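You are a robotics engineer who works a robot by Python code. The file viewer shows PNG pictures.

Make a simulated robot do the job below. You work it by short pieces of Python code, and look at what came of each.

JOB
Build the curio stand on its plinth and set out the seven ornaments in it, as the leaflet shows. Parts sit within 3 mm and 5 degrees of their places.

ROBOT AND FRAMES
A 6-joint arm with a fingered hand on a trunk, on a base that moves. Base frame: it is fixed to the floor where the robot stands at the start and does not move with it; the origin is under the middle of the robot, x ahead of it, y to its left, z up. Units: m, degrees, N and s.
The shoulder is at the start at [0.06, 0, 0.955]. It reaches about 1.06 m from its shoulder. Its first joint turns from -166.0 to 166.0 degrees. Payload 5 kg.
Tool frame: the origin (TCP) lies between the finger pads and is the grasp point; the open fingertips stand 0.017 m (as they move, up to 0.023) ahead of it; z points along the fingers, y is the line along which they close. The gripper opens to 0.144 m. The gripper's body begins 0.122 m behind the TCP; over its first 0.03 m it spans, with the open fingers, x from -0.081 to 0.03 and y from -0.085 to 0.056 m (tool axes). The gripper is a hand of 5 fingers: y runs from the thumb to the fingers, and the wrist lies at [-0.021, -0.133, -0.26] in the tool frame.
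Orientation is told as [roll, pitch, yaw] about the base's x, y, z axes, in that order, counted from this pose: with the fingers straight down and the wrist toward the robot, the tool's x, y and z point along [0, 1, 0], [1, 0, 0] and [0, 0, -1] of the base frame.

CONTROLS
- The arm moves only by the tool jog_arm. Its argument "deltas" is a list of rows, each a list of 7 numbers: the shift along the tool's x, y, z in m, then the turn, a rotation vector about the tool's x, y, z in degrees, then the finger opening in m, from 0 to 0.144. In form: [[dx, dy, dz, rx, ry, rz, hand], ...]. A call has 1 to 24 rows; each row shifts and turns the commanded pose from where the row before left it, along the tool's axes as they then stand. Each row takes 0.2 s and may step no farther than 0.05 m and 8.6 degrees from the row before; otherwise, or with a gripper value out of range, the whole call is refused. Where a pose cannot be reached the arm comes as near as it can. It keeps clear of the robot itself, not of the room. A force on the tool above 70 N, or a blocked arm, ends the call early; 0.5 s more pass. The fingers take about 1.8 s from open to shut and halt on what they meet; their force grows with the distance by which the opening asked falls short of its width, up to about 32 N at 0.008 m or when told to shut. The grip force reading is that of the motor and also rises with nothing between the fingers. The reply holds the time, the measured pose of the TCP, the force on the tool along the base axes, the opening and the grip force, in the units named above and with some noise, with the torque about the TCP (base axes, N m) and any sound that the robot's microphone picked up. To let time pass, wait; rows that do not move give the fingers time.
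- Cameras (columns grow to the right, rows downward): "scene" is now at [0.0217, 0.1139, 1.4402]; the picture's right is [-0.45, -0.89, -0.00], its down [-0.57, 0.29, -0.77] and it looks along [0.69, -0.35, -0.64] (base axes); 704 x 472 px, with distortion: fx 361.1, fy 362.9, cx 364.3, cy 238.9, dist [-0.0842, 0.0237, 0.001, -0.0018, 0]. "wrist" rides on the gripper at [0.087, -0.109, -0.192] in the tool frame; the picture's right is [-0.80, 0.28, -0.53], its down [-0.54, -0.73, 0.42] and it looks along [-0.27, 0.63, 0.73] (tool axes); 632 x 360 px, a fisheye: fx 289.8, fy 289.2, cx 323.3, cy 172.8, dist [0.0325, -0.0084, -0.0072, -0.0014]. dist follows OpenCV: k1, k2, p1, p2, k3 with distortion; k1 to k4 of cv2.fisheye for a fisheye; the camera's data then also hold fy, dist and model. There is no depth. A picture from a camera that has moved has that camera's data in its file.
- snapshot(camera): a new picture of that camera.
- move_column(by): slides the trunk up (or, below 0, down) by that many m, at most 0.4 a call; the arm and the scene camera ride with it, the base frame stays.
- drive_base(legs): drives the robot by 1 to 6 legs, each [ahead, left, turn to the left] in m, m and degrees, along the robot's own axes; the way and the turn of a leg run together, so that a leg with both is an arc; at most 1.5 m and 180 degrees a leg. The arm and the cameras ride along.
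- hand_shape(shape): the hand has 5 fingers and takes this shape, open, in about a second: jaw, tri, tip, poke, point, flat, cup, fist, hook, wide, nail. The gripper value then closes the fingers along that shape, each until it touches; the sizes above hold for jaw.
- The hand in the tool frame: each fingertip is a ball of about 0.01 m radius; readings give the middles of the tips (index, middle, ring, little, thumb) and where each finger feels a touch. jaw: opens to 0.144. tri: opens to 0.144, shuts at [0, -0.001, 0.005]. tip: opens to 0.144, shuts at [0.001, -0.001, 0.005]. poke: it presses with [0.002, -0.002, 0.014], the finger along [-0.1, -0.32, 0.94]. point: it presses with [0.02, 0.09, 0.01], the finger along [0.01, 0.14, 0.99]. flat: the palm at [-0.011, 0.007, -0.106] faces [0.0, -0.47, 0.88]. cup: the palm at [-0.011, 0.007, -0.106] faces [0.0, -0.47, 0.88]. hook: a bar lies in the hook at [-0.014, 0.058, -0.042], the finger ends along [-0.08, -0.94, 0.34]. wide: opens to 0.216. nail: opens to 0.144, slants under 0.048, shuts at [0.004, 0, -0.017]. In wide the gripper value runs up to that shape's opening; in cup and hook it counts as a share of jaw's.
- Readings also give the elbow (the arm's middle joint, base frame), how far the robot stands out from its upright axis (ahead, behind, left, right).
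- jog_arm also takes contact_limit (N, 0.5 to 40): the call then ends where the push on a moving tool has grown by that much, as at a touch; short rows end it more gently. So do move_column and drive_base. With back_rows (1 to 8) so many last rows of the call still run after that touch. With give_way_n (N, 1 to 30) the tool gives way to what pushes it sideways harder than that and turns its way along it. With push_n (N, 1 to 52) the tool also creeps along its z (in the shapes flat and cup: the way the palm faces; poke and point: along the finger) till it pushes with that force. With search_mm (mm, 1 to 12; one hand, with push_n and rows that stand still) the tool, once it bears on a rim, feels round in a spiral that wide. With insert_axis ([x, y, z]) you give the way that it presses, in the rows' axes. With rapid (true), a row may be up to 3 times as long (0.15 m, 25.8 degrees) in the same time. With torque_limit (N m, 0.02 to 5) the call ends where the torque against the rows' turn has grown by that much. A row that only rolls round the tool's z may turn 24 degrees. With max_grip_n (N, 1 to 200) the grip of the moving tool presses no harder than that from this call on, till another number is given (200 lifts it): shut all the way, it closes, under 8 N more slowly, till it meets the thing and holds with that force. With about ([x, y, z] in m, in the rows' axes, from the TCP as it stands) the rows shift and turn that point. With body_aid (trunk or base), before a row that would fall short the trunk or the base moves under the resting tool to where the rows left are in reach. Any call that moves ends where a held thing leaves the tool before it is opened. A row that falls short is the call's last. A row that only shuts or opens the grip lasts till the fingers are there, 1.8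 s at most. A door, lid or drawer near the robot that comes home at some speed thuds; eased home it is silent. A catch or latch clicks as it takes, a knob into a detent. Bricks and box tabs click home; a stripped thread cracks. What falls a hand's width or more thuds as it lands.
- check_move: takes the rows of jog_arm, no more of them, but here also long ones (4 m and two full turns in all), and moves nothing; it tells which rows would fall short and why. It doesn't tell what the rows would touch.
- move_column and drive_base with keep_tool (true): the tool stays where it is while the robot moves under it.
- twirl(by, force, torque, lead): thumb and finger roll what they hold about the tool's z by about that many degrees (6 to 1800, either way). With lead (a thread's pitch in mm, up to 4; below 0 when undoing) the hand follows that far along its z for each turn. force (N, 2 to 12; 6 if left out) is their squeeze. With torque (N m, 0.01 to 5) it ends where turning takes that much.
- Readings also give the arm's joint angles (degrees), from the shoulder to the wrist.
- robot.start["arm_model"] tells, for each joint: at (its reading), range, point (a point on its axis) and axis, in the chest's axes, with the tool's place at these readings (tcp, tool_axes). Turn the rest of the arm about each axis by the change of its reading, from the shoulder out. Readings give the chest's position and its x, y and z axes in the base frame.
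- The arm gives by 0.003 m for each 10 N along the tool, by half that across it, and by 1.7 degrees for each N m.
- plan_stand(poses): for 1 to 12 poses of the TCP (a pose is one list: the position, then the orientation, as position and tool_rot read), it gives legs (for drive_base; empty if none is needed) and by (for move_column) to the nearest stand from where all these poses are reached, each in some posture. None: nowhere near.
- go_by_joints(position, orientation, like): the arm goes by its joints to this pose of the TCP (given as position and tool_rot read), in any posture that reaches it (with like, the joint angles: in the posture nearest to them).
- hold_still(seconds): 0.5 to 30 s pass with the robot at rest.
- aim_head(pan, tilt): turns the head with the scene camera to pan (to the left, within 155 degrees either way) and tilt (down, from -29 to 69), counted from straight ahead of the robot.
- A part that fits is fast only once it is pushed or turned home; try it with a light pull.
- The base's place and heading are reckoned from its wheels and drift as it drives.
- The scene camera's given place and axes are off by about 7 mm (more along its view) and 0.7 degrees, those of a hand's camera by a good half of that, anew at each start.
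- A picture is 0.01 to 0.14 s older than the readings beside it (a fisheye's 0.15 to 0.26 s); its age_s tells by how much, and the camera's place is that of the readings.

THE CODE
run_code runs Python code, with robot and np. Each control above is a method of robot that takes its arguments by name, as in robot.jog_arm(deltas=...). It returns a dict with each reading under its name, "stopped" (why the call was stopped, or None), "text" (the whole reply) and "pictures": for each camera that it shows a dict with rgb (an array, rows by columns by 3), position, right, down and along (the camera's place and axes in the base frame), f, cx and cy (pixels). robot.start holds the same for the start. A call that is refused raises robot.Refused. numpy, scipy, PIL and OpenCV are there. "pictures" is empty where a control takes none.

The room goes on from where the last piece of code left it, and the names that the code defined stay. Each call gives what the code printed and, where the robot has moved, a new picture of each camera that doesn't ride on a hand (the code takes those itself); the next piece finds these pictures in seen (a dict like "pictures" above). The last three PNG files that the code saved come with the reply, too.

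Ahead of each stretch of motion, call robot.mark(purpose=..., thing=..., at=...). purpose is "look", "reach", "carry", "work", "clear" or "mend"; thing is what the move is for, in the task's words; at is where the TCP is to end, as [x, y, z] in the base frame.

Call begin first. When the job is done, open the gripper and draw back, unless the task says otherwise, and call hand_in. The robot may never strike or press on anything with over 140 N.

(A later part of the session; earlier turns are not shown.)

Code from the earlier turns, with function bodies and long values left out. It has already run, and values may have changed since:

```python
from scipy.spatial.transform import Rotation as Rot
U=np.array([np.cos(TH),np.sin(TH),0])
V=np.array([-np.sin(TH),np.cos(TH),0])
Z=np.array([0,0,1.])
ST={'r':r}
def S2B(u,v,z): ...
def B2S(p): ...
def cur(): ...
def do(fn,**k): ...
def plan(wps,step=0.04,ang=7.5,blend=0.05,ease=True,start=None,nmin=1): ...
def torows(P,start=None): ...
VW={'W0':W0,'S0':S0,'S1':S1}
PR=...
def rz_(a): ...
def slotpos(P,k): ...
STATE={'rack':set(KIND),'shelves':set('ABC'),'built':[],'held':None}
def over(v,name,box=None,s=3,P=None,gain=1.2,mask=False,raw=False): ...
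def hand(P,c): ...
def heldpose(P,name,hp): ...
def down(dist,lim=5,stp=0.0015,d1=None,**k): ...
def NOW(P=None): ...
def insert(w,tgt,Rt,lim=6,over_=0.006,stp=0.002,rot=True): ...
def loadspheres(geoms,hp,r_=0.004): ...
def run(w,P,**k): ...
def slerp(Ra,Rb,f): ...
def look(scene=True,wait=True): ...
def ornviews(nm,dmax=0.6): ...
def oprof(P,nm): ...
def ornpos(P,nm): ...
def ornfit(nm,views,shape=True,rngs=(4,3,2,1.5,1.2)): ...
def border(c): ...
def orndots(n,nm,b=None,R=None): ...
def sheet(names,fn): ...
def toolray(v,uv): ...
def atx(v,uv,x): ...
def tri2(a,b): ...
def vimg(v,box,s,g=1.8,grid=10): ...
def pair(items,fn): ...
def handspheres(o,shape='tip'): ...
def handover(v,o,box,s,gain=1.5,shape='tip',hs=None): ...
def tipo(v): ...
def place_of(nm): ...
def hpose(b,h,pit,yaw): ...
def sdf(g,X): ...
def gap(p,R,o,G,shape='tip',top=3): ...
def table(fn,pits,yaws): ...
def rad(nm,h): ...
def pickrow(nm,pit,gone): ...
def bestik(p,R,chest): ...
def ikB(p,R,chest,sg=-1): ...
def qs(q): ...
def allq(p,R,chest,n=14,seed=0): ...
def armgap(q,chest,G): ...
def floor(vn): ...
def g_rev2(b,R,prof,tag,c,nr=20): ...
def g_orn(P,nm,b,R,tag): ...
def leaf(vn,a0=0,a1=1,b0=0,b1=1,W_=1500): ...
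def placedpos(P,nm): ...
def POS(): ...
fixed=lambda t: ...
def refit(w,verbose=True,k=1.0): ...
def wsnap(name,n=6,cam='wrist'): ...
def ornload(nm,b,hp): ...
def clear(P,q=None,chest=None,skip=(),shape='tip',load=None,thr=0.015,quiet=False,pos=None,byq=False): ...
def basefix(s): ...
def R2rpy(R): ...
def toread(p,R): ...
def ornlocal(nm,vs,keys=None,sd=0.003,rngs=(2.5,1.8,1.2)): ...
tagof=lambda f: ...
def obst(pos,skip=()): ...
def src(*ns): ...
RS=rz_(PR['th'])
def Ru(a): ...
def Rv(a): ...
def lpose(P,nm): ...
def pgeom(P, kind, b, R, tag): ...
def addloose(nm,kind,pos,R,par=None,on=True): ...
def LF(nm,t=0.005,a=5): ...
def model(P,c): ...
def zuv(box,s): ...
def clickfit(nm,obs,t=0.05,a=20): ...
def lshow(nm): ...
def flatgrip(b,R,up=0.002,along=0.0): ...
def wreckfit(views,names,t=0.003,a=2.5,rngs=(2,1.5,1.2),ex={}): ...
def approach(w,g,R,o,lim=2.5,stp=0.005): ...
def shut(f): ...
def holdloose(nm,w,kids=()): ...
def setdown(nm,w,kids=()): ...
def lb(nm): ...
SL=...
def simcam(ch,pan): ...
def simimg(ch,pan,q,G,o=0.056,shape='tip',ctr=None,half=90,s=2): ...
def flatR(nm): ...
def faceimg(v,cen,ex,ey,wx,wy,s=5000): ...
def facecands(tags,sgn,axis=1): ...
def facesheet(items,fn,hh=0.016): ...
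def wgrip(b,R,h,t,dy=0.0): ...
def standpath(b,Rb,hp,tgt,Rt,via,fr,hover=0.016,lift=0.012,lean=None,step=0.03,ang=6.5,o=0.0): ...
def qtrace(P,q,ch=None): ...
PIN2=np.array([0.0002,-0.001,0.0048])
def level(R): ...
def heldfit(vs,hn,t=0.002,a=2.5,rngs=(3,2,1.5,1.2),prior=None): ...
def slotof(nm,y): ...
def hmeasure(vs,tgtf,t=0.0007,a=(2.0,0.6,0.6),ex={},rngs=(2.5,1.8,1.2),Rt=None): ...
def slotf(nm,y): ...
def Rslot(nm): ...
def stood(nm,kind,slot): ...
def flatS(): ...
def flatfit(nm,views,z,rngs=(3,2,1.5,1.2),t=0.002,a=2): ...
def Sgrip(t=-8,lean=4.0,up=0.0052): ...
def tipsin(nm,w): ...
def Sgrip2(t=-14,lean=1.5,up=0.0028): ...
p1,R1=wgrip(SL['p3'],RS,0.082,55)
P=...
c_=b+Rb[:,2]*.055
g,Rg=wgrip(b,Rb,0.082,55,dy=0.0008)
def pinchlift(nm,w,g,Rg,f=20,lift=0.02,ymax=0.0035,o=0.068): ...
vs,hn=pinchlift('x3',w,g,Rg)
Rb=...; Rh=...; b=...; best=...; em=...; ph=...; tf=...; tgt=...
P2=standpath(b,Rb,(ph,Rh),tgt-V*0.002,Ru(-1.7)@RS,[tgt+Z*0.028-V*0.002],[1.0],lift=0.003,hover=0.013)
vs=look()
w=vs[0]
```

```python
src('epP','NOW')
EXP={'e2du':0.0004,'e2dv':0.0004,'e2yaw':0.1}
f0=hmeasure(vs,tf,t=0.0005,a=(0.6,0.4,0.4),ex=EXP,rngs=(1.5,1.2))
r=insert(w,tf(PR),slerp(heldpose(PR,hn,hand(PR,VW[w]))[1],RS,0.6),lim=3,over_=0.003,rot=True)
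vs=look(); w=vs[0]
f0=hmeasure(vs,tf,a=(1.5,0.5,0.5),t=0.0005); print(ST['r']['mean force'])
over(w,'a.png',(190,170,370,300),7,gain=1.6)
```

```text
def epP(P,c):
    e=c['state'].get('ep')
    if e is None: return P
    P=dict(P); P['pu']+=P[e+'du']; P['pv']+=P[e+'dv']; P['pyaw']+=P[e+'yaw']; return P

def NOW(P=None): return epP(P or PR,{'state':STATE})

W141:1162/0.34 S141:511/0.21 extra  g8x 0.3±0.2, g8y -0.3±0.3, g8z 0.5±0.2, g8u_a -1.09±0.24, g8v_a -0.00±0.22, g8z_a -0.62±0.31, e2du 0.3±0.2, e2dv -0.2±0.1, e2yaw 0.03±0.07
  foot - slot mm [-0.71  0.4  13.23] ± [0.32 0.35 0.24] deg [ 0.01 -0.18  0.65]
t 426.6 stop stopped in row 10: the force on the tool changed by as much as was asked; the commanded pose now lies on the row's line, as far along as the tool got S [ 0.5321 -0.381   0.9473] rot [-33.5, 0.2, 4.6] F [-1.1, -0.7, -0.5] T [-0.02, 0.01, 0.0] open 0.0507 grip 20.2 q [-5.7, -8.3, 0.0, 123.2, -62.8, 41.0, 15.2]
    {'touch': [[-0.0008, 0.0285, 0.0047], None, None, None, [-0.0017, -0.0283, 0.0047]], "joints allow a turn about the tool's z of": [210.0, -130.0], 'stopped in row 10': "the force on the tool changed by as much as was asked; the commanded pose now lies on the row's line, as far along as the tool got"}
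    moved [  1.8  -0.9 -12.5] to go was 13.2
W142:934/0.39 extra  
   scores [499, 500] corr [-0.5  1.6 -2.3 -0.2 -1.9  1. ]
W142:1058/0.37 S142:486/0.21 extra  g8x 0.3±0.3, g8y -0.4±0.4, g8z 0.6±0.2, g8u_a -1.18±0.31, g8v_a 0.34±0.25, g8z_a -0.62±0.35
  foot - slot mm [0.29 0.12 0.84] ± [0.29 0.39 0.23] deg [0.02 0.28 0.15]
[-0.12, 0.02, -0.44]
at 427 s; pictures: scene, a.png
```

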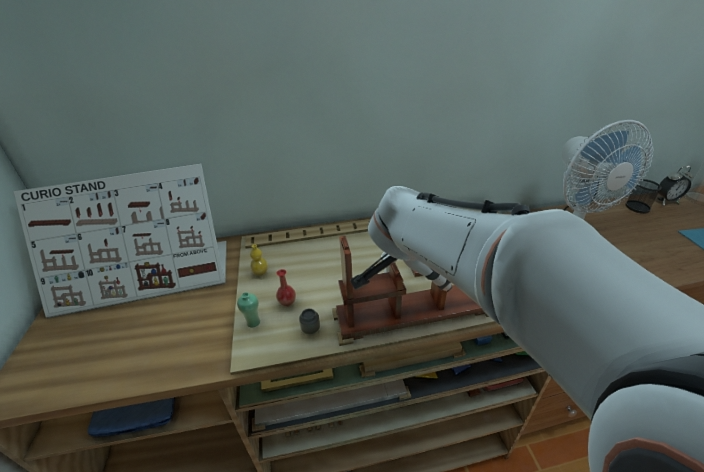

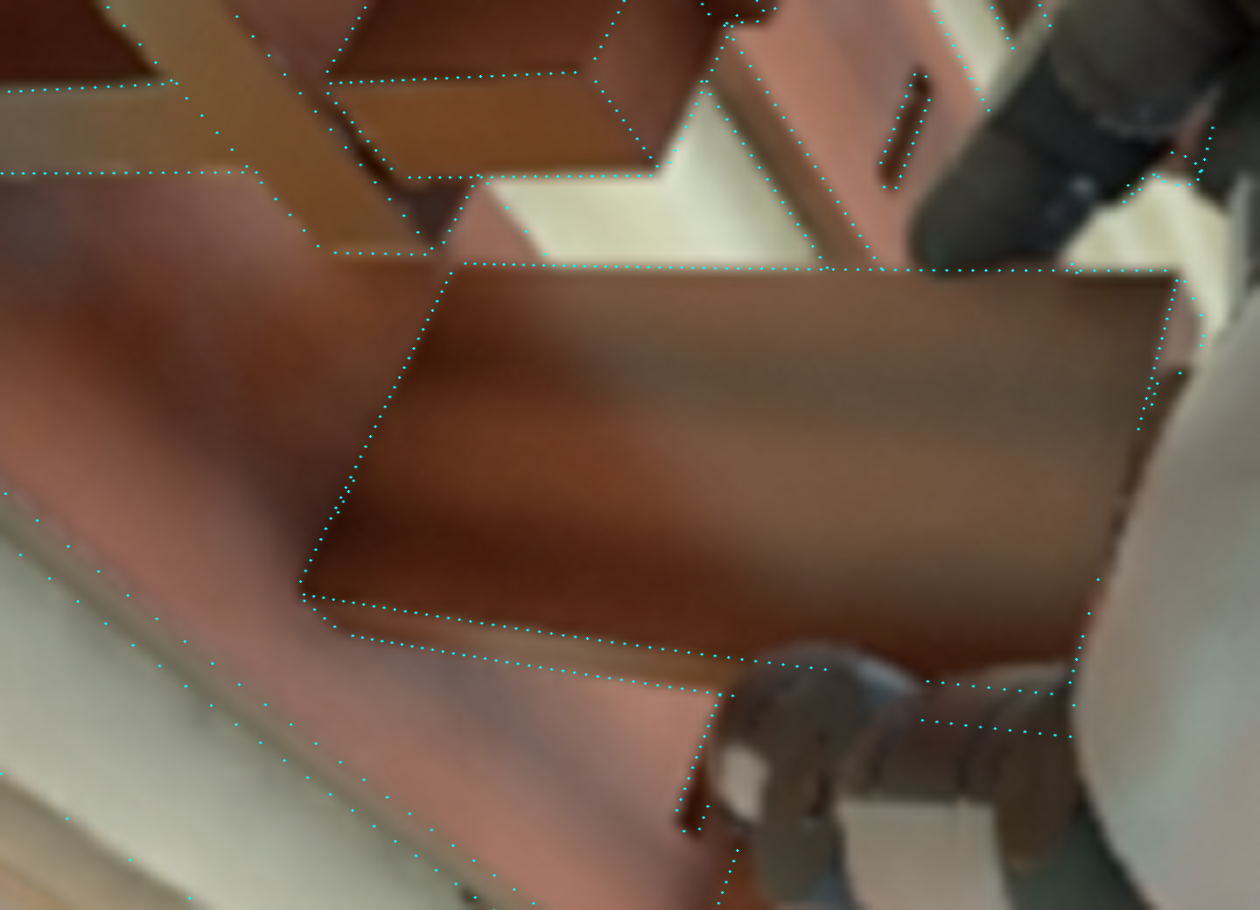

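```python
stood('y3','T',tf(PR))
b,Rb=lb('w4'); c_=b+Rb[:,2]*.055; Rb=level(Rb); b=c_-Rb[:,2]*.055; G=obst(POS()); G4=obst(POS(),('w4','w4t','w4b'))
for h,t in ((0.08,18),(0.08,24),(0.08,30),(0.09,30)):
    g,Rg=wgrip(b,Rb,h,t,dy=0.002); p1,R1=wgrip(SL['p4'],RS,h,t,dy=0.002); print(h,t,gap(g,Rg,0.068,G,'tip',4),'|',gap(p1,R1,0.068,G4,'tip',2))
bf=S2B(0.533,-0.499+0.055,0.8701); Rf=Ru(90)@RS
for t in (20,50):
    g2,R2=wgrip(bf,Rf,0.082,t,dy=0.001); p1,R1=wgrip(SL['p4'],RS,0.082,t); print(t,gap(g2,R2,0.053,G4,'tip',3),'|',gap(p1,R1,0.068,G4,'tip',2))
g,Rg=wgrip(b,Rb,0.08,20,dy=0.002); ph,Rh=hand(PR,VW[w]); ST['o']=0.074
P=plan([(ph-Rh[:,2]*0.075,Rh,0.074),(S2B(0.533,-0.45,1.03),slerp(Rh,Rg,0.35),0.072),(g-Rg[:,2]*0.09,Rg,0.07),(g-Rg[:,2]*0.03,Rg,0.07)],start=(ph,Rh),blend=0.04)
q,best,em=clear(P,shape='tip',thr=0.03)
```

```text
0.08 18 [(np.float64(2.4), 'thumbtip', 'table'), (np.float64(7.0), 'thumbtip', 'w4'), (np.float64(11.5), 'little', 'gold'), (np.float64(20.2), 'little', 'wK4b')] | [(np.float64(-13.9), 'thumb', 'y3'), (np.float64(-2.7), 'palm', 'y3t')]
0.08 24 [(np.float64(2.3), 'little', 'gold'), (np.float64(2.3), 'thumbtip', 'table'), (np.float64(7.0), 'thumbtip', 'w4'), (np.float64(11.2), 'little', 'wK4b')] | [(np.float64(-11.5), 'palm', 'y3'), (np.float64(-5.5), 'palm', 'y3t')]
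0.08 30 [(np.float64(-6.9), 'little', 'gold'), (np.float64(2.3), 'thumbtip', 'table'), (np.float64(4.5), 'little', 'wK4b'), (np.float64(5.4), 'little', 'wK4')] | [(np.float64(-4.5), 'palm', 'y3'), (np.float64(-1.9), 'palm', 'y3t')]
0.09 30 [(np.float64(-9.2), 'little', 'gold'), (np.float64(-5.0), 'little', 'wK4b'), (np.float64(-3.1), 'little', 'wK4'), (np.float64(-0.3), 'thumbtip', 'table')] | [(np.float64(4.6), 'palm', 'y3'), (np.float64(6.9), 'palm', 'y3t')]
20 [(np.float64(3.9), 'thumbtip', 'plinth'), (np.float64(18.0), 'thumbtip', 'table'), (np.float64(64.1), 'index', 'pB')] | [(np.float64(-12.0), 'palm', 'y3'), (np.float64(-5.6), 'palm', 'y3t')]
50 [(np.float64(4.5), 'thumbtip', 'plinth'), (np.float64(12.3), 'little', 'table'), (np.float64(20.8), 'palm', 'gold')] | [(np.float64(29.7), 'index', 'y3'), (np.float64(29.8), 'palm', 'y3t')]
n 13 ik err 0.0000 q end [ 48  37   0  78  25  89 -87] q4 70..121 q5 -61..25 q6 43..94 q7 -86..12 max step 19 | thumb/y3 11@0, index/y3 12@0, thumb/w4 19@12, index/w4 20@12, little/gold 20@12, thumb/y3t 26@0, thumb/table 27@12, index/y3t 28@0, index/table 29@12
at 427 s; pictures: none, as the robot has not moved
```

```python
g,Rg=wgrip(b,Rb,0.08,14,dy=0.0022)
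P=plan([(ph-Rh[:,2]*0.075,Rh,0.074),(S2B(0.533,-0.45,1.03),slerp(Rh,Rg,0.35),0.072),(g-Rg[:,2]*0.09,Rg,0.07),(g-Rg[:,2]*0.03,Rg,0.07)],start=(ph,Rh),blend=0.04)
q,best,em=clear(P,shape='tip',thr=0.02)
r=do(robot.jog_arm,deltas=[[0]*6+[0.074]])
robot.mark(purpose='mend',thing='last fallen tall upright',at=[float(x) for x in g])
run(w,P)
vs=look(); w=vs[0]
wreckfit(vs+['S138','S140'],['w4','wK4'],t=0.002,a=1.5); wreckfit(vs,['y3'],t=0.001,a=1)
b,Rb=lb('w4'); c_=b+Rb[:,2]*.055; Rb=level(Rb); b=c_-Rb[:,2]*.055; g,Rg=wgrip(b,Rb,0.08,14,dy=0.0022); ph,Rh=hand(PR,VW[w]); print(np.round(Rg.T@(ph-g)*1e3,1),gap(g,Rg,0.068,obst(POS()),'tip',4))
over(w,'a.png',None,2,gain=1.4); over(vs[1],'b.png',(400,240,600,340),6,gain=1.6)
```

```text
n 12 ik err 0.0000 q end [ 47  33   0  82  26  83 -86] q4 75..121 q5 -61..25 q6 43..88 q7 -86..12 max step 19 | thumb/y3 11@0, index/y3 12@0
t 428.7 stop None S [ 0.5316 -0.3807  0.9486] rot [-33.5, 0.1, 4.6] F [0.3, -0.3, -0.4] T [-0.01, 0.0, 0.0] open 0.0734 grip 0.0 q [-5.7, -8.2, 0.0, 123.2, -62.9, 40.9, 15.3]
    {'mean force': [-0.24, -0.12, 0.2], "joints allow a turn about the tool's z of": [210.0, -130.0]}
t 431.6 stop None S [ 0.531  -0.5932  0.8862] rot [29.4, -0.1, 5.9] F [-1.0, 0.3, -0.3] T [0.0, -0.02, 0.01] open 0.0706 grip 0.0 q [47.2, 31.8, 0.0, 82.6, 25.6, 83.3, -86.6]
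    {"joints allow a turn about the tool's z of": [140.0, -60.0]}
W143:1455/0.31 extra  
   scores [945, 946] corr [-1.8  0.9 -0.1  0.7 -1.1 -0.3]
   w4 T at [ 533.  -551.8  860.4] x [1.    0.007 0.007] y [-0.005 -0.249  0.968] z [ 0.009 -0.968 -0.249]
   wK4 K at [ 536.9 -695.6  846.4] x [ 1.    -0.031 -0.004] y [0.006 0.077 0.997] z [-0.031 -0.997  0.078]
   y3 T at [ 533.4 -387.8  919.8] x [ 1.    -0.008  0.005] y [0.008 1.    0.002] z [-0.005 -0.002  1.   ]
[ -1.2  -1.7 -30.5] [(np.float64(3.0), 'thumbtip', 'table'), (np.float64(7.0), 'thumbtip', 'w4'), (np.float64(18.9), 'little', 'gold'), (np.float64(29.0), 'little', 'wK4b')]
at 432 s; pictures: scene, a.png, b.png
```

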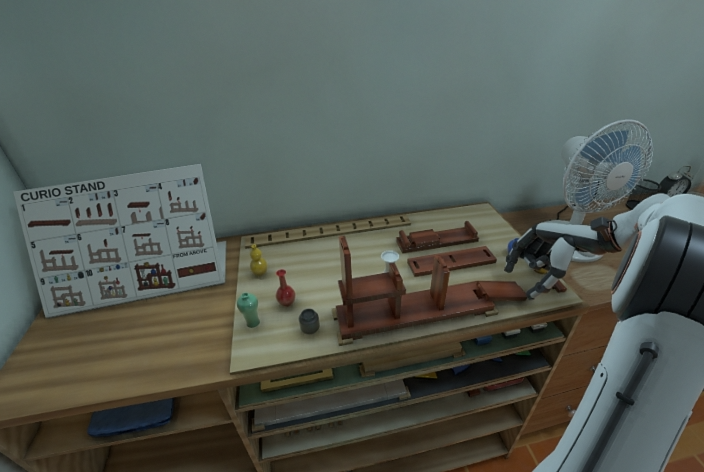

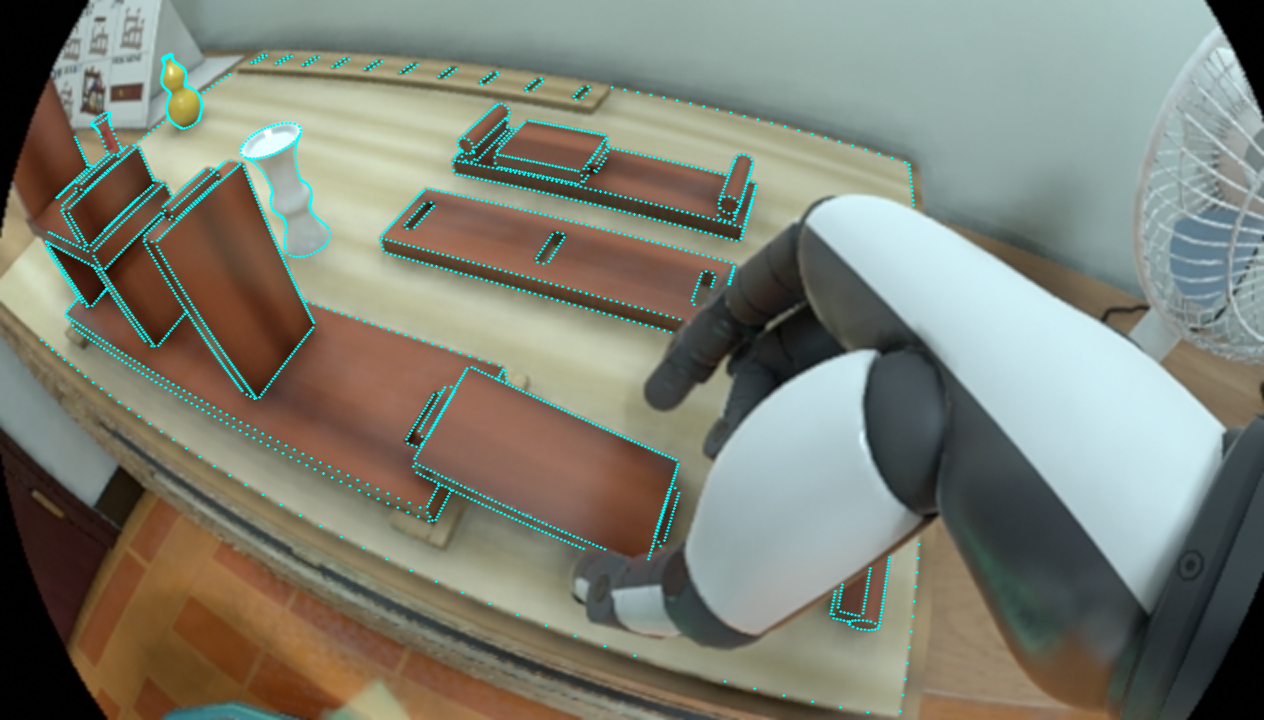

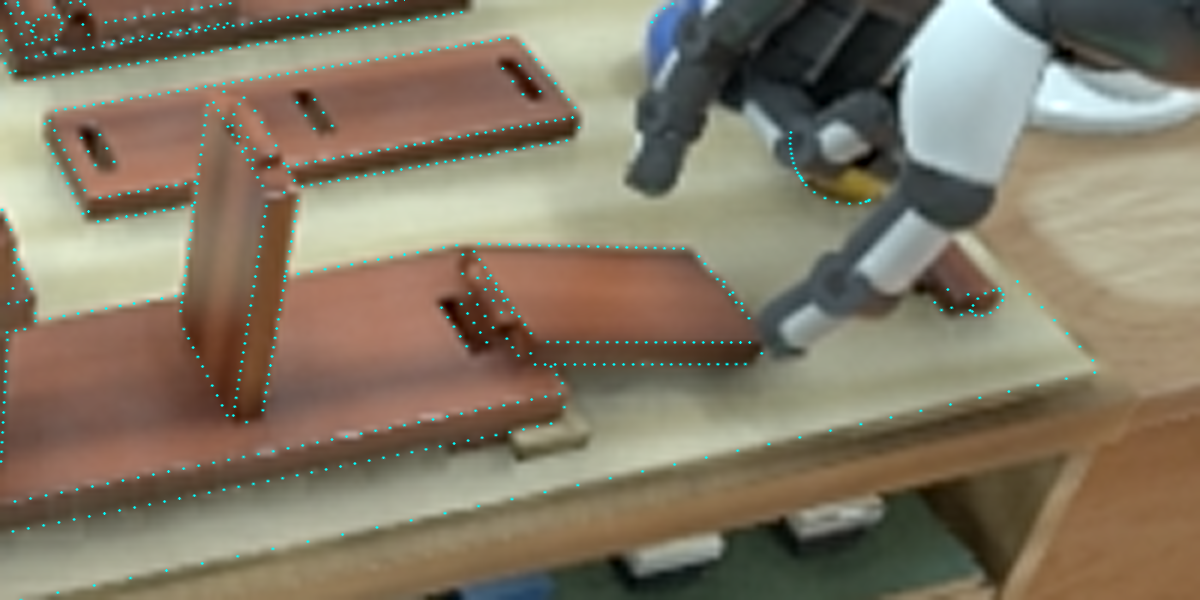

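```python
g,Rg=wgrip(b,Rb,0.081,14,dy=0.0015)
vs,hn=pinchlift('w4',w,g,Rg,f=18,lift=0.016,ymax=0.0042); w=vs[0]
over(w,'a.png',(120,130,400,330),4,gain=1.3)
```

```text
t 434.4 stop stopped in row 7: the force on the tool changed by as much as was asked; the commanded pose now lies on the row's line, as far along as the tool got S [ 0.5341 -0.5765  0.8573] rot [28.3, 0.0, 6.0] F [0.5, 0.4, 0.8] T [0.0, 0.02, -0.02] open 0.0674 grip 0.1 q [45.8, 31.4, 0.0, 87.1, 28.6, 78.0, -87.7]
    {"joints allow a turn about the tool's z of": [150.0, -60.0], 'stopped in row 7': "the force on the tool changed by as much as was asked; the commanded pose now lies on the row's line, as far along as the tool got"}
W144:1417/0.27 extra  
   scores [941, 941] corr [-4.2 -0.  -0.1  0.4 -2.4  0.9]
tips in part (index, thumb) [[46.3, -0.3, 25.9], [-42.8, 1.4, 26.8]] [None, None, None, None, [-0.0069, -0.0492, 0.0165]] [0.01, 0.21, 0.45]
t 436.8 stop None S [ 0.5333 -0.5788  0.8564] rot [28.3, 0.1, 5.9] F [0.2, -0.1, 0.9] T [-0.01, 0.05, -0.01] open 0.0501 grip 18.1 q [45.8, 31.5, 0.0, 87.1, 28.6, 77.9, -87.6]
    {'mean force': [-0.51, -0.1, 1.81], 'touch': [[0.0005, 0.0279, 0.0055], None, None, None, [0.0004, -0.0296, 0.0054]], "joints allow a turn about the tool's z of": [150.0, -60.0]}
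   tips [[0.0004, 0.0345, 0.0056], [-0.0123, -0.0058, -0.0788], [-0.0351, -0.0086, -0.0895], [-0.0515, -0.0085, -0.0965], [0.0013, -0.0366, 0.0042]] [('touch', [[0.0005, 0.0279, 0.0055], None, None, None, [0.0004, -0.0296, 0.0054]])]
t 438.1 stop None S [ 0.5324 -0.5779  0.8727] rot [28.3, 0.0, 5.9] F [0.1, 0.0, -0.5] T [-0.03, -0.01, 0.01] open 0.05 grip 17.8 q [45.9, 30.4, 0.0, 86.4, 27.6, 79.4, -86.8]
    {'touch': [[0.0001, 0.0287, 0.0059], None, None, None, [0.0016, -0.028, 0.0037]], "joints allow a turn about the tool's z of": [150.0, -60.0]}
W145:1277/0.27 extra  
   scores [857, 858] corr [-1.9  1.9  1.5  0.3 -2.3  0.2]
W145:1431/0.27 S145:1024/0.20 extra  g9x 1.2±0.3, g9y 0.8±0.4, g9z -0.2±0.2, g9u_a -1.57±0.39, g9v_a 1.08±0.29, g9z_a 0.15±0.56
pinch in part [ 0.2 -0.4 81.2] [-0.07, 0.04, -0.65] [[-0.0007, 0.0278, 0.0056], None, None, None, [0.001, -0.0282, 0.0042]] 0.05
at 439 s; pictures: scene, a.png
```

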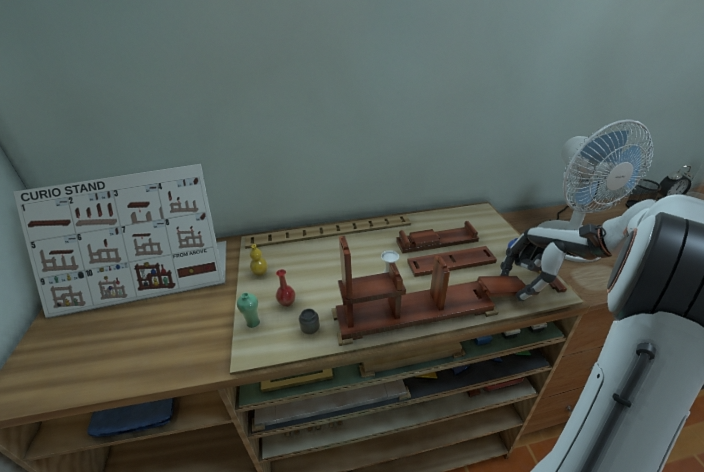

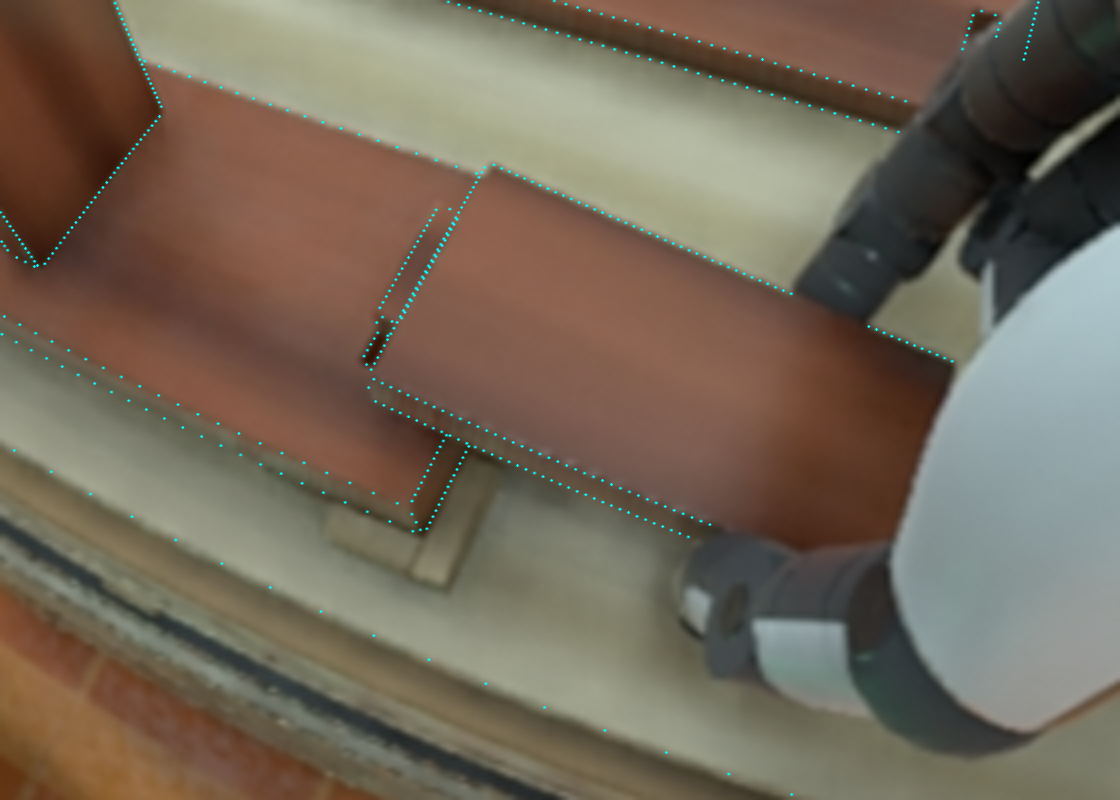

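```python
ph,Rh=hand(PR,VW[w]); b,Rb=heldpose(PR,hn,(ph,Rh)); bf=S2B(0.533,-0.445,0.8701); Rf=Ru(90)@RS
P2=standpath(b,Rb,(ph,Rh),bf,Ru(0.5)@Rf,[bf+Z*0.012],[1.0],lift=0.002,hover=0.004)
ld=loadspheres(ST['geom'](PR,b,Rb),(ph,Rh))
q,best,em=clear([(p,R,0.052) for p,R,o in P2],shape='tip',load=ld,thr=0.03)
robot.mark(purpose='mend',thing='last fallen tall upright, re-pinched',at=[float(x) for x in P2[-1][0]-Z*0.004])
run(w,P2)
r=down(0.008,lim=1.5,stp=0.0015)
vs=look(); w=vs[0]; heldfit(vs,hn,t=0.001,a=1.5); ph,Rh=hand(PR,VW[w]); b,Rb=heldpose(PR,hn,(ph,Rh))
print(np.round(B2S(b-bf)*1e3,1),np.round(B2S(np.degrees(Rot.from_matrix(Rb@Rf.T).as_rotvec())),2),ST['r']['touch'],ST['r']['mean force'])
over(w,'a.png',(120,130,400,330),4,gain=1.3)
```

```text
n 6 ik err 0.0000 q end [ 38  17   0 102  30  60 -80] q4 85..101 q5 27..30 q6 59..79 q7 -86..-79 max step 7 | load/plinth 3@5, thumb/plinth 4@5, index/plinth 6@5, thumb/table 17@0, index/table 19@0, load/table 19@0, little/gold 27@0
t 440.2 stop None S [ 0.5323 -0.5267  0.8767] rot [16.2, 0.5, 4.1] F [0.6, 1.0, -1.7] T [0.01, 0.03, -0.01] open 0.05 grip 18.2 q [38.7, 16.7, 0.0, 101.9, 30.3, 60.0, -80.0]
    {'touch': [[0.0003, 0.0283, 0.0061], None, None, None, [0.0002, -0.0286, 0.0035]], "joints allow a turn about the tool's z of": [170.0, -80.0]}
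t 441.6 stop stopped in row 5: the force on the tool changed by as much as was asked; the commanded pose now lies on the row's line, as far along as the tool got S [ 0.5329 -0.5254  0.8731] rot [16.2, 0.4, 4.1] F [-1.4, -0.2, 1.1] T [0.0, -0.05, 0.01] open 0.05 grip 18.0 q [38.6, 16.9, 0.0, 102.2, 30.7, 59.7, -80.3]
    {'touch': [[0.001, 0.0268, 0.0065], None, None, None, [0.0018, -0.0295, 0.0039]], "joints allow a turn about the tool's z of": [170.0, -80.0], 'stopped in row 5': "the force on the tool changed by as much as was asked; the commanded pose now lies on the row's line, as far along as the tool got"}
    moved [ 0.6  1.3 -3.6]
W146:1234/0.31 extra  
   scores [789, 789] corr [-1.1  0.7 -0.   0.7 -1.7  0.4]
W146:1358/0.31 S146:1011/0.21 extra  g9x 1.1±0.3, g9y 0.6±0.5, g9z -0.4±0.2, g9u_a -0.22±0.48, g9v_a -0.09±0.30, g9z_a -0.08±0.59
[2.2 0.8 3.4] [ 2.13  0.29 -1.19] [[0.0013, 0.0274, 0.0061], None, None, None, [0.0023, -0.0295, 0.004]] [-0.47, -0.14, 0.59]
at 442 s; pictures: scene, a.png
```

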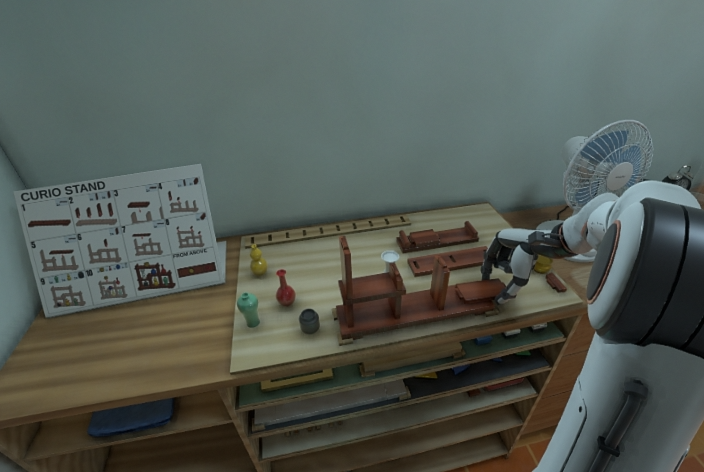

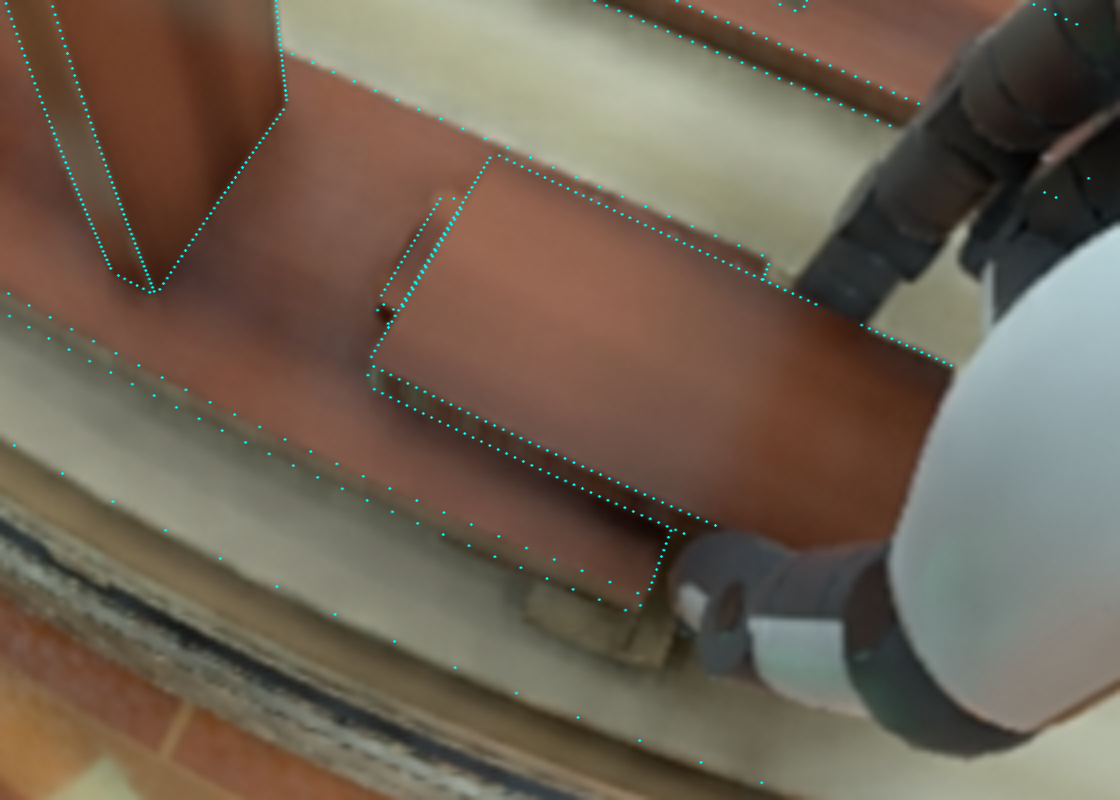

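```python
c_=b+Rb[:,2]*.055; c_[2]=0.8701; Rn=rz_(-1.2)@Rf; STATE['held']=None; addloose('z4','T',B2S(c_),Rn)
g,Rg=wgrip(c_-Rn[:,2]*.055,Rn,0.084,50,dy=0.001)
ST['o']=0.068; P=[(ph,Rh,0.068)]+plan([(g,Rg,0.068)],start=(ph,Rh)); q,best,em=clear(P,shape='tip',thr=0.02)
r=do(robot.jog_arm,deltas=[[0]*6+[0.068]])
run(w,P[1:])
vs=look(); w=vs[0]; flatfit('z4',vs,0.8701,t=0.0015,a=1.5,rngs=(2.5,1.5,1.2)); tipsin('z4',w)
over(w,'a.png',(120,130,400,330),4,gain=1.3)
```

```text
n 7 ik err 0.0000 q end [ 47  37   0  86  32  94 -87] q4 85..101 q5 30..32 q6 59..93 q7 -87..-79 max step 7 | thumb/plinth 3@0, index/plinth 6@0, thumb/z4 7@0, index/z4 8@6, little/table 12@6, middle/z4 16@6, middle/z4t 16@6, thumb/table 17@4, index/table 19@0, palm/gold 20@6
t 443.6 stop None S [ 0.5329 -0.5253  0.873 ] rot [16.3, 0.5, 4.1] F [-0.6, -0.4, 0.2] T [0.0, -0.03, -0.01] open 0.0668 grip 0.1 q [38.6, 17.0, 0.0, 102.1, 30.7, 59.7, -80.3]
    {'mean force': [-0.23, -0.07, 0.1], "joints allow a turn about the tool's z of": [170.0, -80.0]}
t 445.3 stop None S [ 0.5319 -0.531   0.8733] rot [50.0, -0.5, 4.0] F [-0.2, 0.3, -0.7] T [-0.03, -0.02, -0.03] open 0.0668 grip 0.0 q [47.5, 36.7, 0.0, 86.8, 32.7, 93.9, -87.8]
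    {"joints allow a turn about the tool's z of": [130.0, -60.0]}
W147:1356/0.31 extra  
   scores [879, 878] corr [-3.6  0.5  1.2 -0.9 -2.   0.6]
W147:1360/0.30 S147:1020/0.21 extra  z4lu 534.2±0.2, z4lv -498.8±0.2, z4rz_a 0.02±0.29
   z4 T at [ 534.2 -498.8  870.1] x [ 1.    -0.024  0.   ] y [0. 0. 1.] z [-0.024 -1.     0.   ]
tips in part (index, thumb) [[44.6, 0.4, 28.8], [-45.7, 1.2, 30.2]] None [0.14, -0.05, 0.08]
at 446 s; pictures: scene, a.png
```

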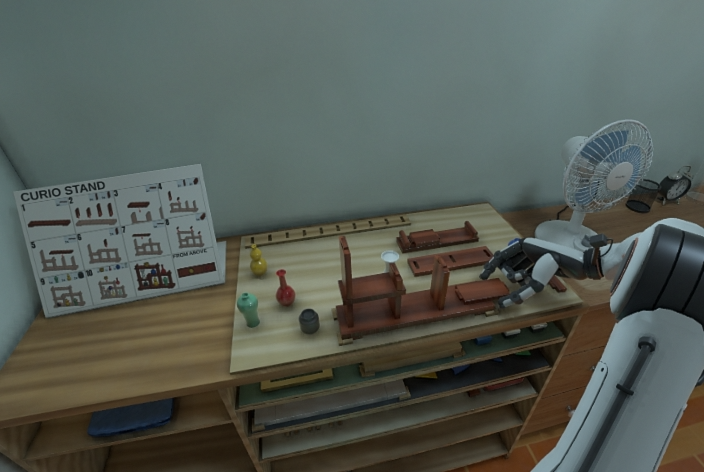

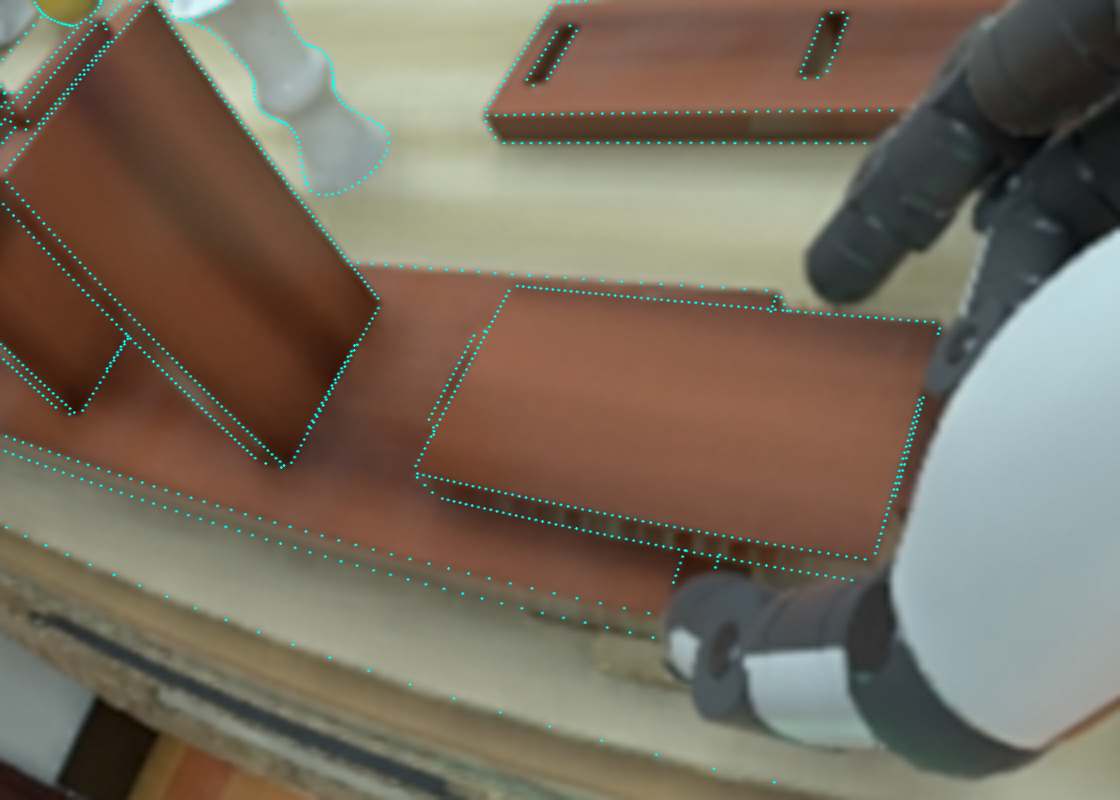

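```python
r=shut(20); assert 0.049<r['opening']<0.054; hn=holdloose('z4',w)
ph,Rh=hand(PR,VW[w]); b,Rb=heldpose(PR,hn,(ph,Rh)); tf=lambda P:slotpos(NOW(P),4); tgt=tf(PR)
P2=standpath(b,Rb,(ph,Rh),tgt,Ru(1.0)@RS,[tgt+Z*0.030],[1.0],lift=0.018,hover=0.0135)
ld=loadspheres(ST['geom'](PR,b,Rb),(ph,Rh))
q,best,em=clear([(p,R,0.052) for p,R,o in P2],shape='tip',load=ld,thr=0.04)
assert min(v[0] for k,v in best.items() if k[1]!='plinth')>0.012 and em<1e-3
robot.mark(purpose='mend',thing='tall upright into the plinth',at=[float(x) for x in P2[-1][0]-Z*0.013])
run(w,P2)
vs=look(); w=vs[0]
f0=hmeasure(vs,tf,t=0.001,a=(2,1,1),rngs=(3,2,1.5,1.2))
over(w,'a.png',(190,150,390,310),6,gain=1.6); over(vs[1],'b.png',(400,230,540,330),7,gain=1.6,mask=True)
```

```text
t 447.5 stop None S [ 0.5319 -0.5309  0.8728] rot [50.0, -0.4, 4.0] F [0.1, 0.4, 0.0] T [-0.01, -0.01, 0.02] open 0.0491 grip 20.0 q [47.5, 36.6, 0.0, 86.8, 32.6, 93.8, -87.8]
    {'mean force': [0.0, -0.02, -0.04], 'touch': [[0.0002, 0.0276, 0.0047], None, None, None, [0.0002, -0.0288, 0.0038]], "joints allow a turn about the tool's z of": [130.0, -60.0]}
   tips [[0.0005, 0.0341, 0.0054], [-0.0125, -0.0059, -0.0798], [-0.0348, -0.008, -0.0888], [-0.0513, -0.0094, -0.0965], [0.0008, -0.0372, 0.0041]] [('touch', [[0.0002, 0.0276, 0.0047], None, None, None, [0.0002, -0.0288, 0.0038]])]
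n 18 ik err 0.0000 q end [  7  -7   0 122 -61  32   6] q4 85..121 q5 -61..32 q6 31..94 q7 -86..6 max step 17 | load/plinth 5@0, thumb/plinth 9@0, index/plinth 12@0, little/table 18@0, thumb/table 23@0, palm/gold 23@0, index/table 26@0, little/gold 26@0, load/table 30@0, ring/table 32@0
t 451.6 stop None S [ 0.5309 -0.4832  0.9644] rot [-39.0, -0.2, 5.7] F [1.0, -0.3, -1.5] T [0.01, 0.0, -0.02] open 0.0488 grip 20.5 q [7.0, -8.0, 0.0, 122.3, -60.8, 31.1, 6.2]
    {'touch': [[0.0001, 0.0273, 0.0039], None, None, None, [0.0009, -0.0293, 0.0041]], "joints allow a turn about the tool's z of": [0.0, 0.0]}
W148:1047/0.32 extra  
   scores [637, 638] corr [ 1.2  2.3  0.5  1.1 -0.1 -0.8]
W148:1210/0.32 S148:714/0.21 extra  g10x -0.4±0.4, g10y 0.6±0.6, g10z 0.9±0.3, g10u_a -0.26±0.30, g10v_a -0.34±0.25, g10z_a 0.66±0.46
  foot - slot mm [-0.55  0.3  15.72] ± [0.29 0.35 0.33] deg [ 1.04 -0.66  0.87]
at 452 s; pictures: scene, a.png, b.png
```

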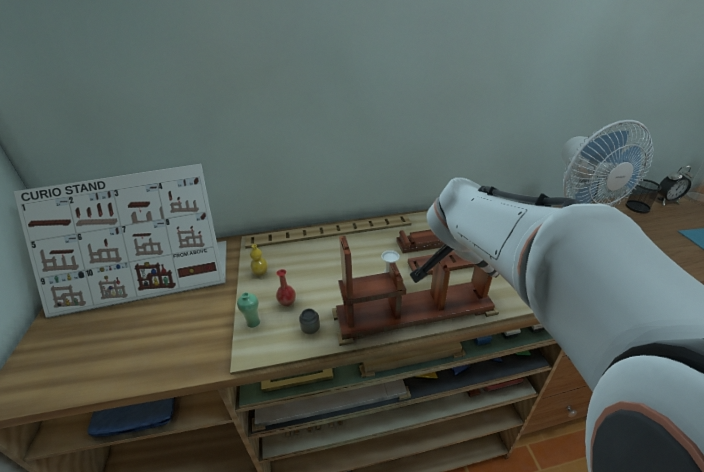

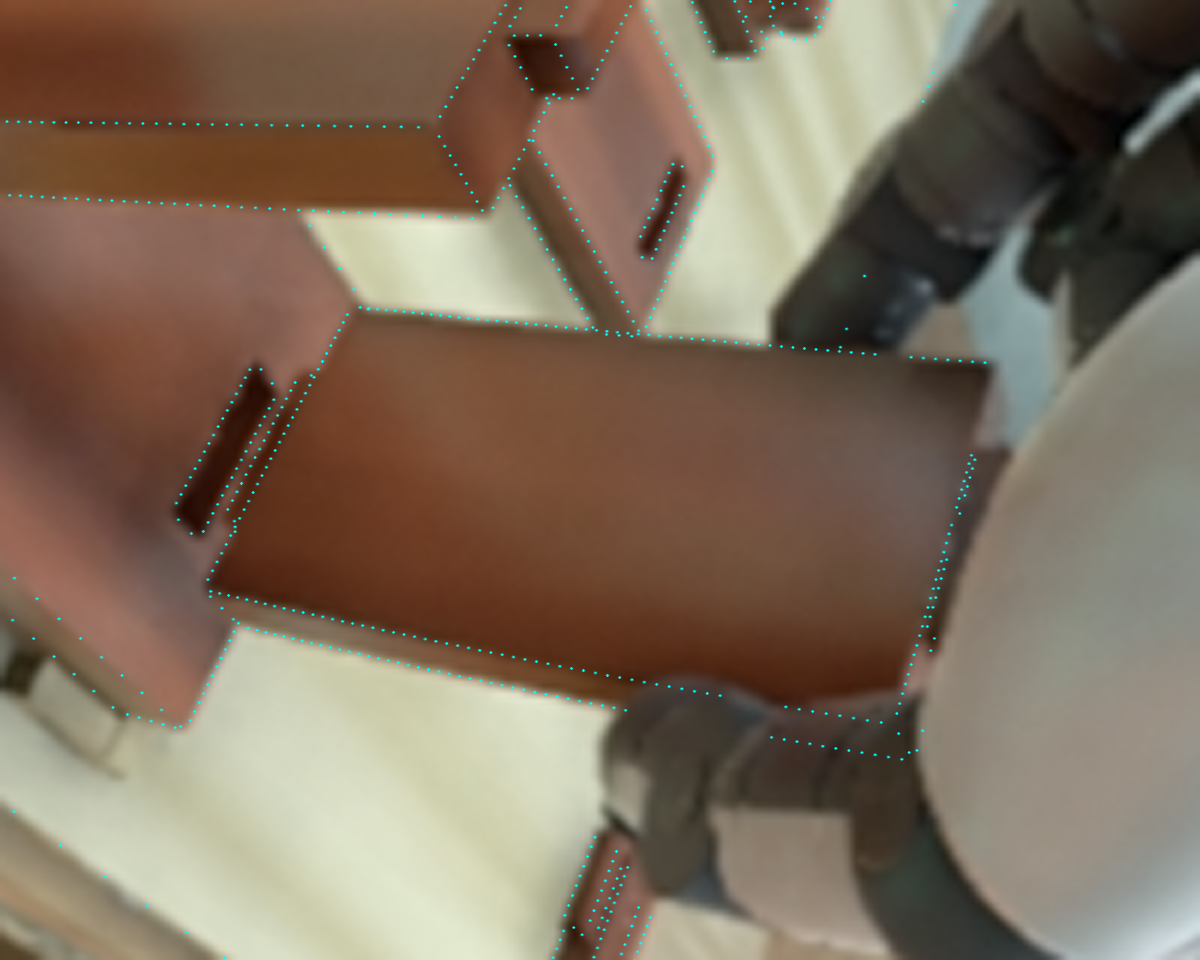

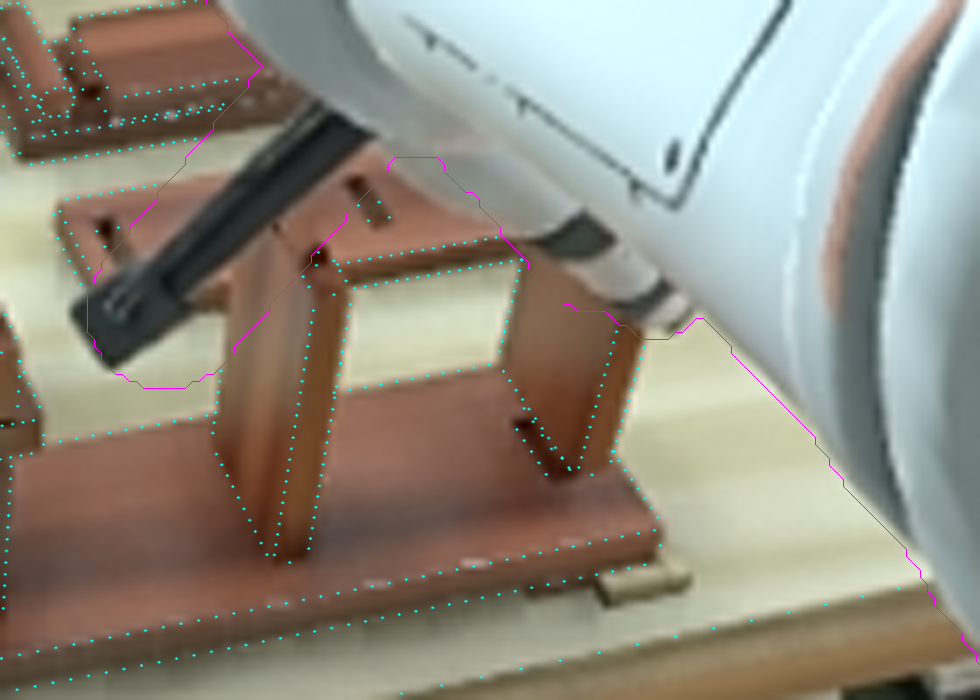

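```python
r=insert(w,tf(PR),slerp(heldpose(PR,hn,hand(PR,VW[w]))[1],RS,0.8),lim=3,over_=0.003,rot=True)
vs=look(); w=vs[0]
f0=hmeasure(vs,tf,a=(1.5,0.5,0.5),t=0.0005); print(ST['r']['mean force'])
over(w,'a.png',(190,150,390,310),6,gain=1.6)
```

```text
t 454.9 stop stopped in row 11: the force on the tool changed by as much as was asked; the commanded pose now lies on the row's line, as far along as the tool got S [ 0.533  -0.4822  0.9487] rot [-39.6, 0.6, 5.2] F [-0.3, 0.8, 0.9] T [-0.03, 0.01, -0.01] open 0.0488 grip 20.0 q [6.2, -6.3, 0.0, 122.9, -65.4, 31.6, 11.0]
    {'touch': [[-0.0013, 0.0271, 0.0051], None, None, None, [0.0003, -0.029, 0.0039]], "joints allow a turn about the tool's z of": [220.0, 0.0], 'stopped in row 11': "the force on the tool changed by as much as was asked; the commanded pose now lies on the row's line, as far along as the tool got"}
    moved [  2.1   1.1 -15.8] to go was 15.7
W149:887/0.30 extra  
   scores [548, 549] corr [-1.2  0.6 -0.1  1.  -1.3 -1.2]
W149:1043/0.28 S149:684/0.21 extra  g10x -0.5±0.2, g10y 0.7±0.4, g10z 1.1±0.2, g10u_a -0.36±0.31, g10v_a -0.22±0.22, g10z_a 0.82±0.36
  foot - slot mm [-0.32  0.26  0.81] ± [0.27 0.4  0.24] deg [0.16 0.22 0.52]
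[-0.22, 0.06, 0.41]
at 455 s; pictures: scene, a.png
```

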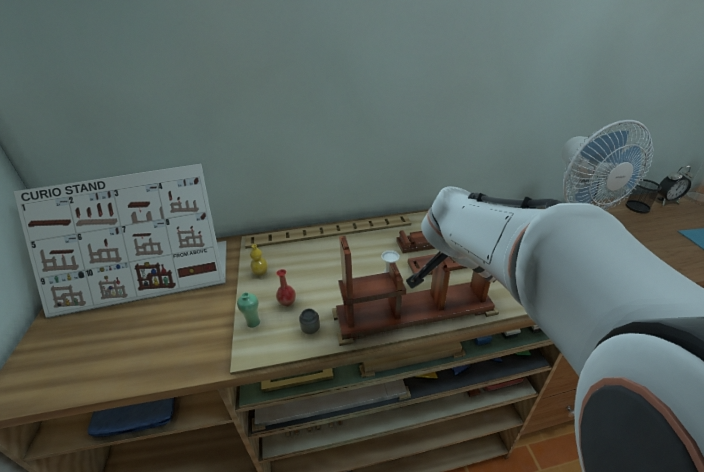

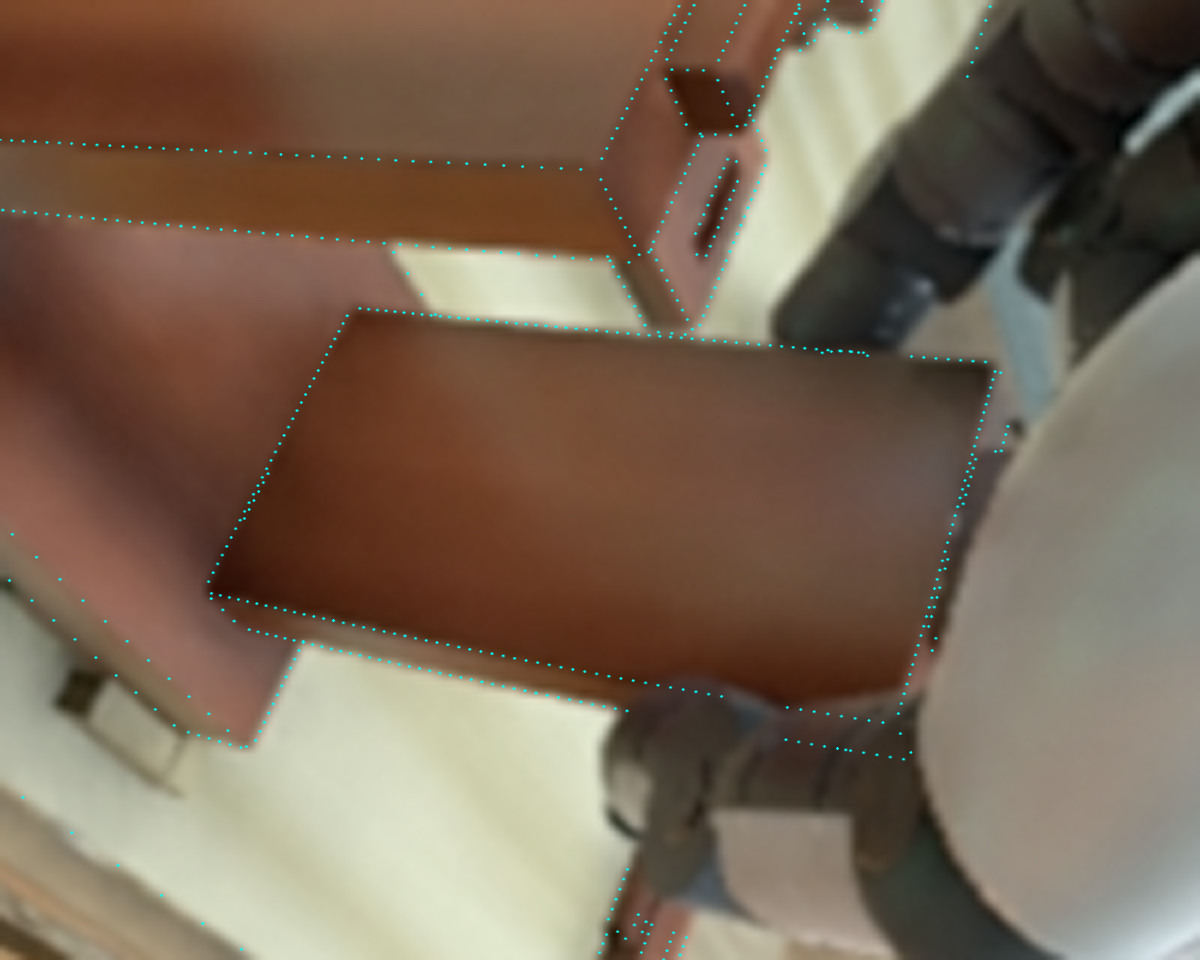

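```python
stood('y4','T',tf(PR))
ph,Rh=hand(PR,VW[w]); ST['o']=0.074; bB,RB=lpose(PR,'pB'); g,Rg=flatgrip(bB,RB,up=0.0035); g=g+U*0.0015
pm=S2B(0.60,-0.475,1.045); Rm_=slerp(Rh,Rg,0.55)
P=plan([(ph-Rh[:,2]*0.08,Rh,0.074),(pm,Rm_,0.08)],start=(ph,Rh),blend=0.04)
q,best,em=clear(P,shape='tip',thr=0.03); print(gap(pm,Rm_,0.144,obst(POS()),'tri',3))
ST['o']=0.144; P1=plan([(g+Z*0.11,Rg,0.085),(g+Z*0.03,Rg,0.074)],start=(pm,Rm_)); ST['o']=0.074
q,best,em=clear(P1,q=q,shape='tri',thr=0.04); print(gap(g,Rg,0.074,obst(POS()),'tri',6))
```

```text
n 6 ik err 0.0000 q end [ 14   4   0  93 -16  50 -37] q4 93..121 q5 -63..-15 q6 34..50 q7 -37..8 max step 15 | thumb/y4 11@0, index/y4 12@0, thumb/y4t 25@0, index/y4t 28@0
[(np.float64(49.6), 'thumbtip', 'y4t'), (np.float64(54.0), 'thumbtip', 'y4'), (np.float64(91.5), 'thumbtip', 'y3t')]
n 6 ik err 0.0000 q end [ 21  26   0  86  14  44 -53] q4 81..91 q5 -11..13 q6 43..52 q7 -52..-39 max step 7 | thumb/y4 16@1, index/pM 17@5, thumb/y4t 20@1, middle/pM 22@5, thumb/pB 23@5, index/pA 23@5, middle/pA 23@5, index/pB 24@5, middle/pB 24@5, index/pMt 30@5, thumb/table 31@5, middle/pMt 31@5, index/table 31@5, middle/table 31@5
[(np.float64(1.0), 'thumbtip', 'table'), (np.float64(3.7), 'index', 'pM'), (np.float64(6.5), 'thumbtip', 'pB'), (np.float64(7.0), 'index', 'pA'), (np.float64(17.3), 'index', 'pMt'), (np.float64(36.2), 'thumb', 'plinth')]
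at 455 s; pictures: none, as the robot has not moved
```

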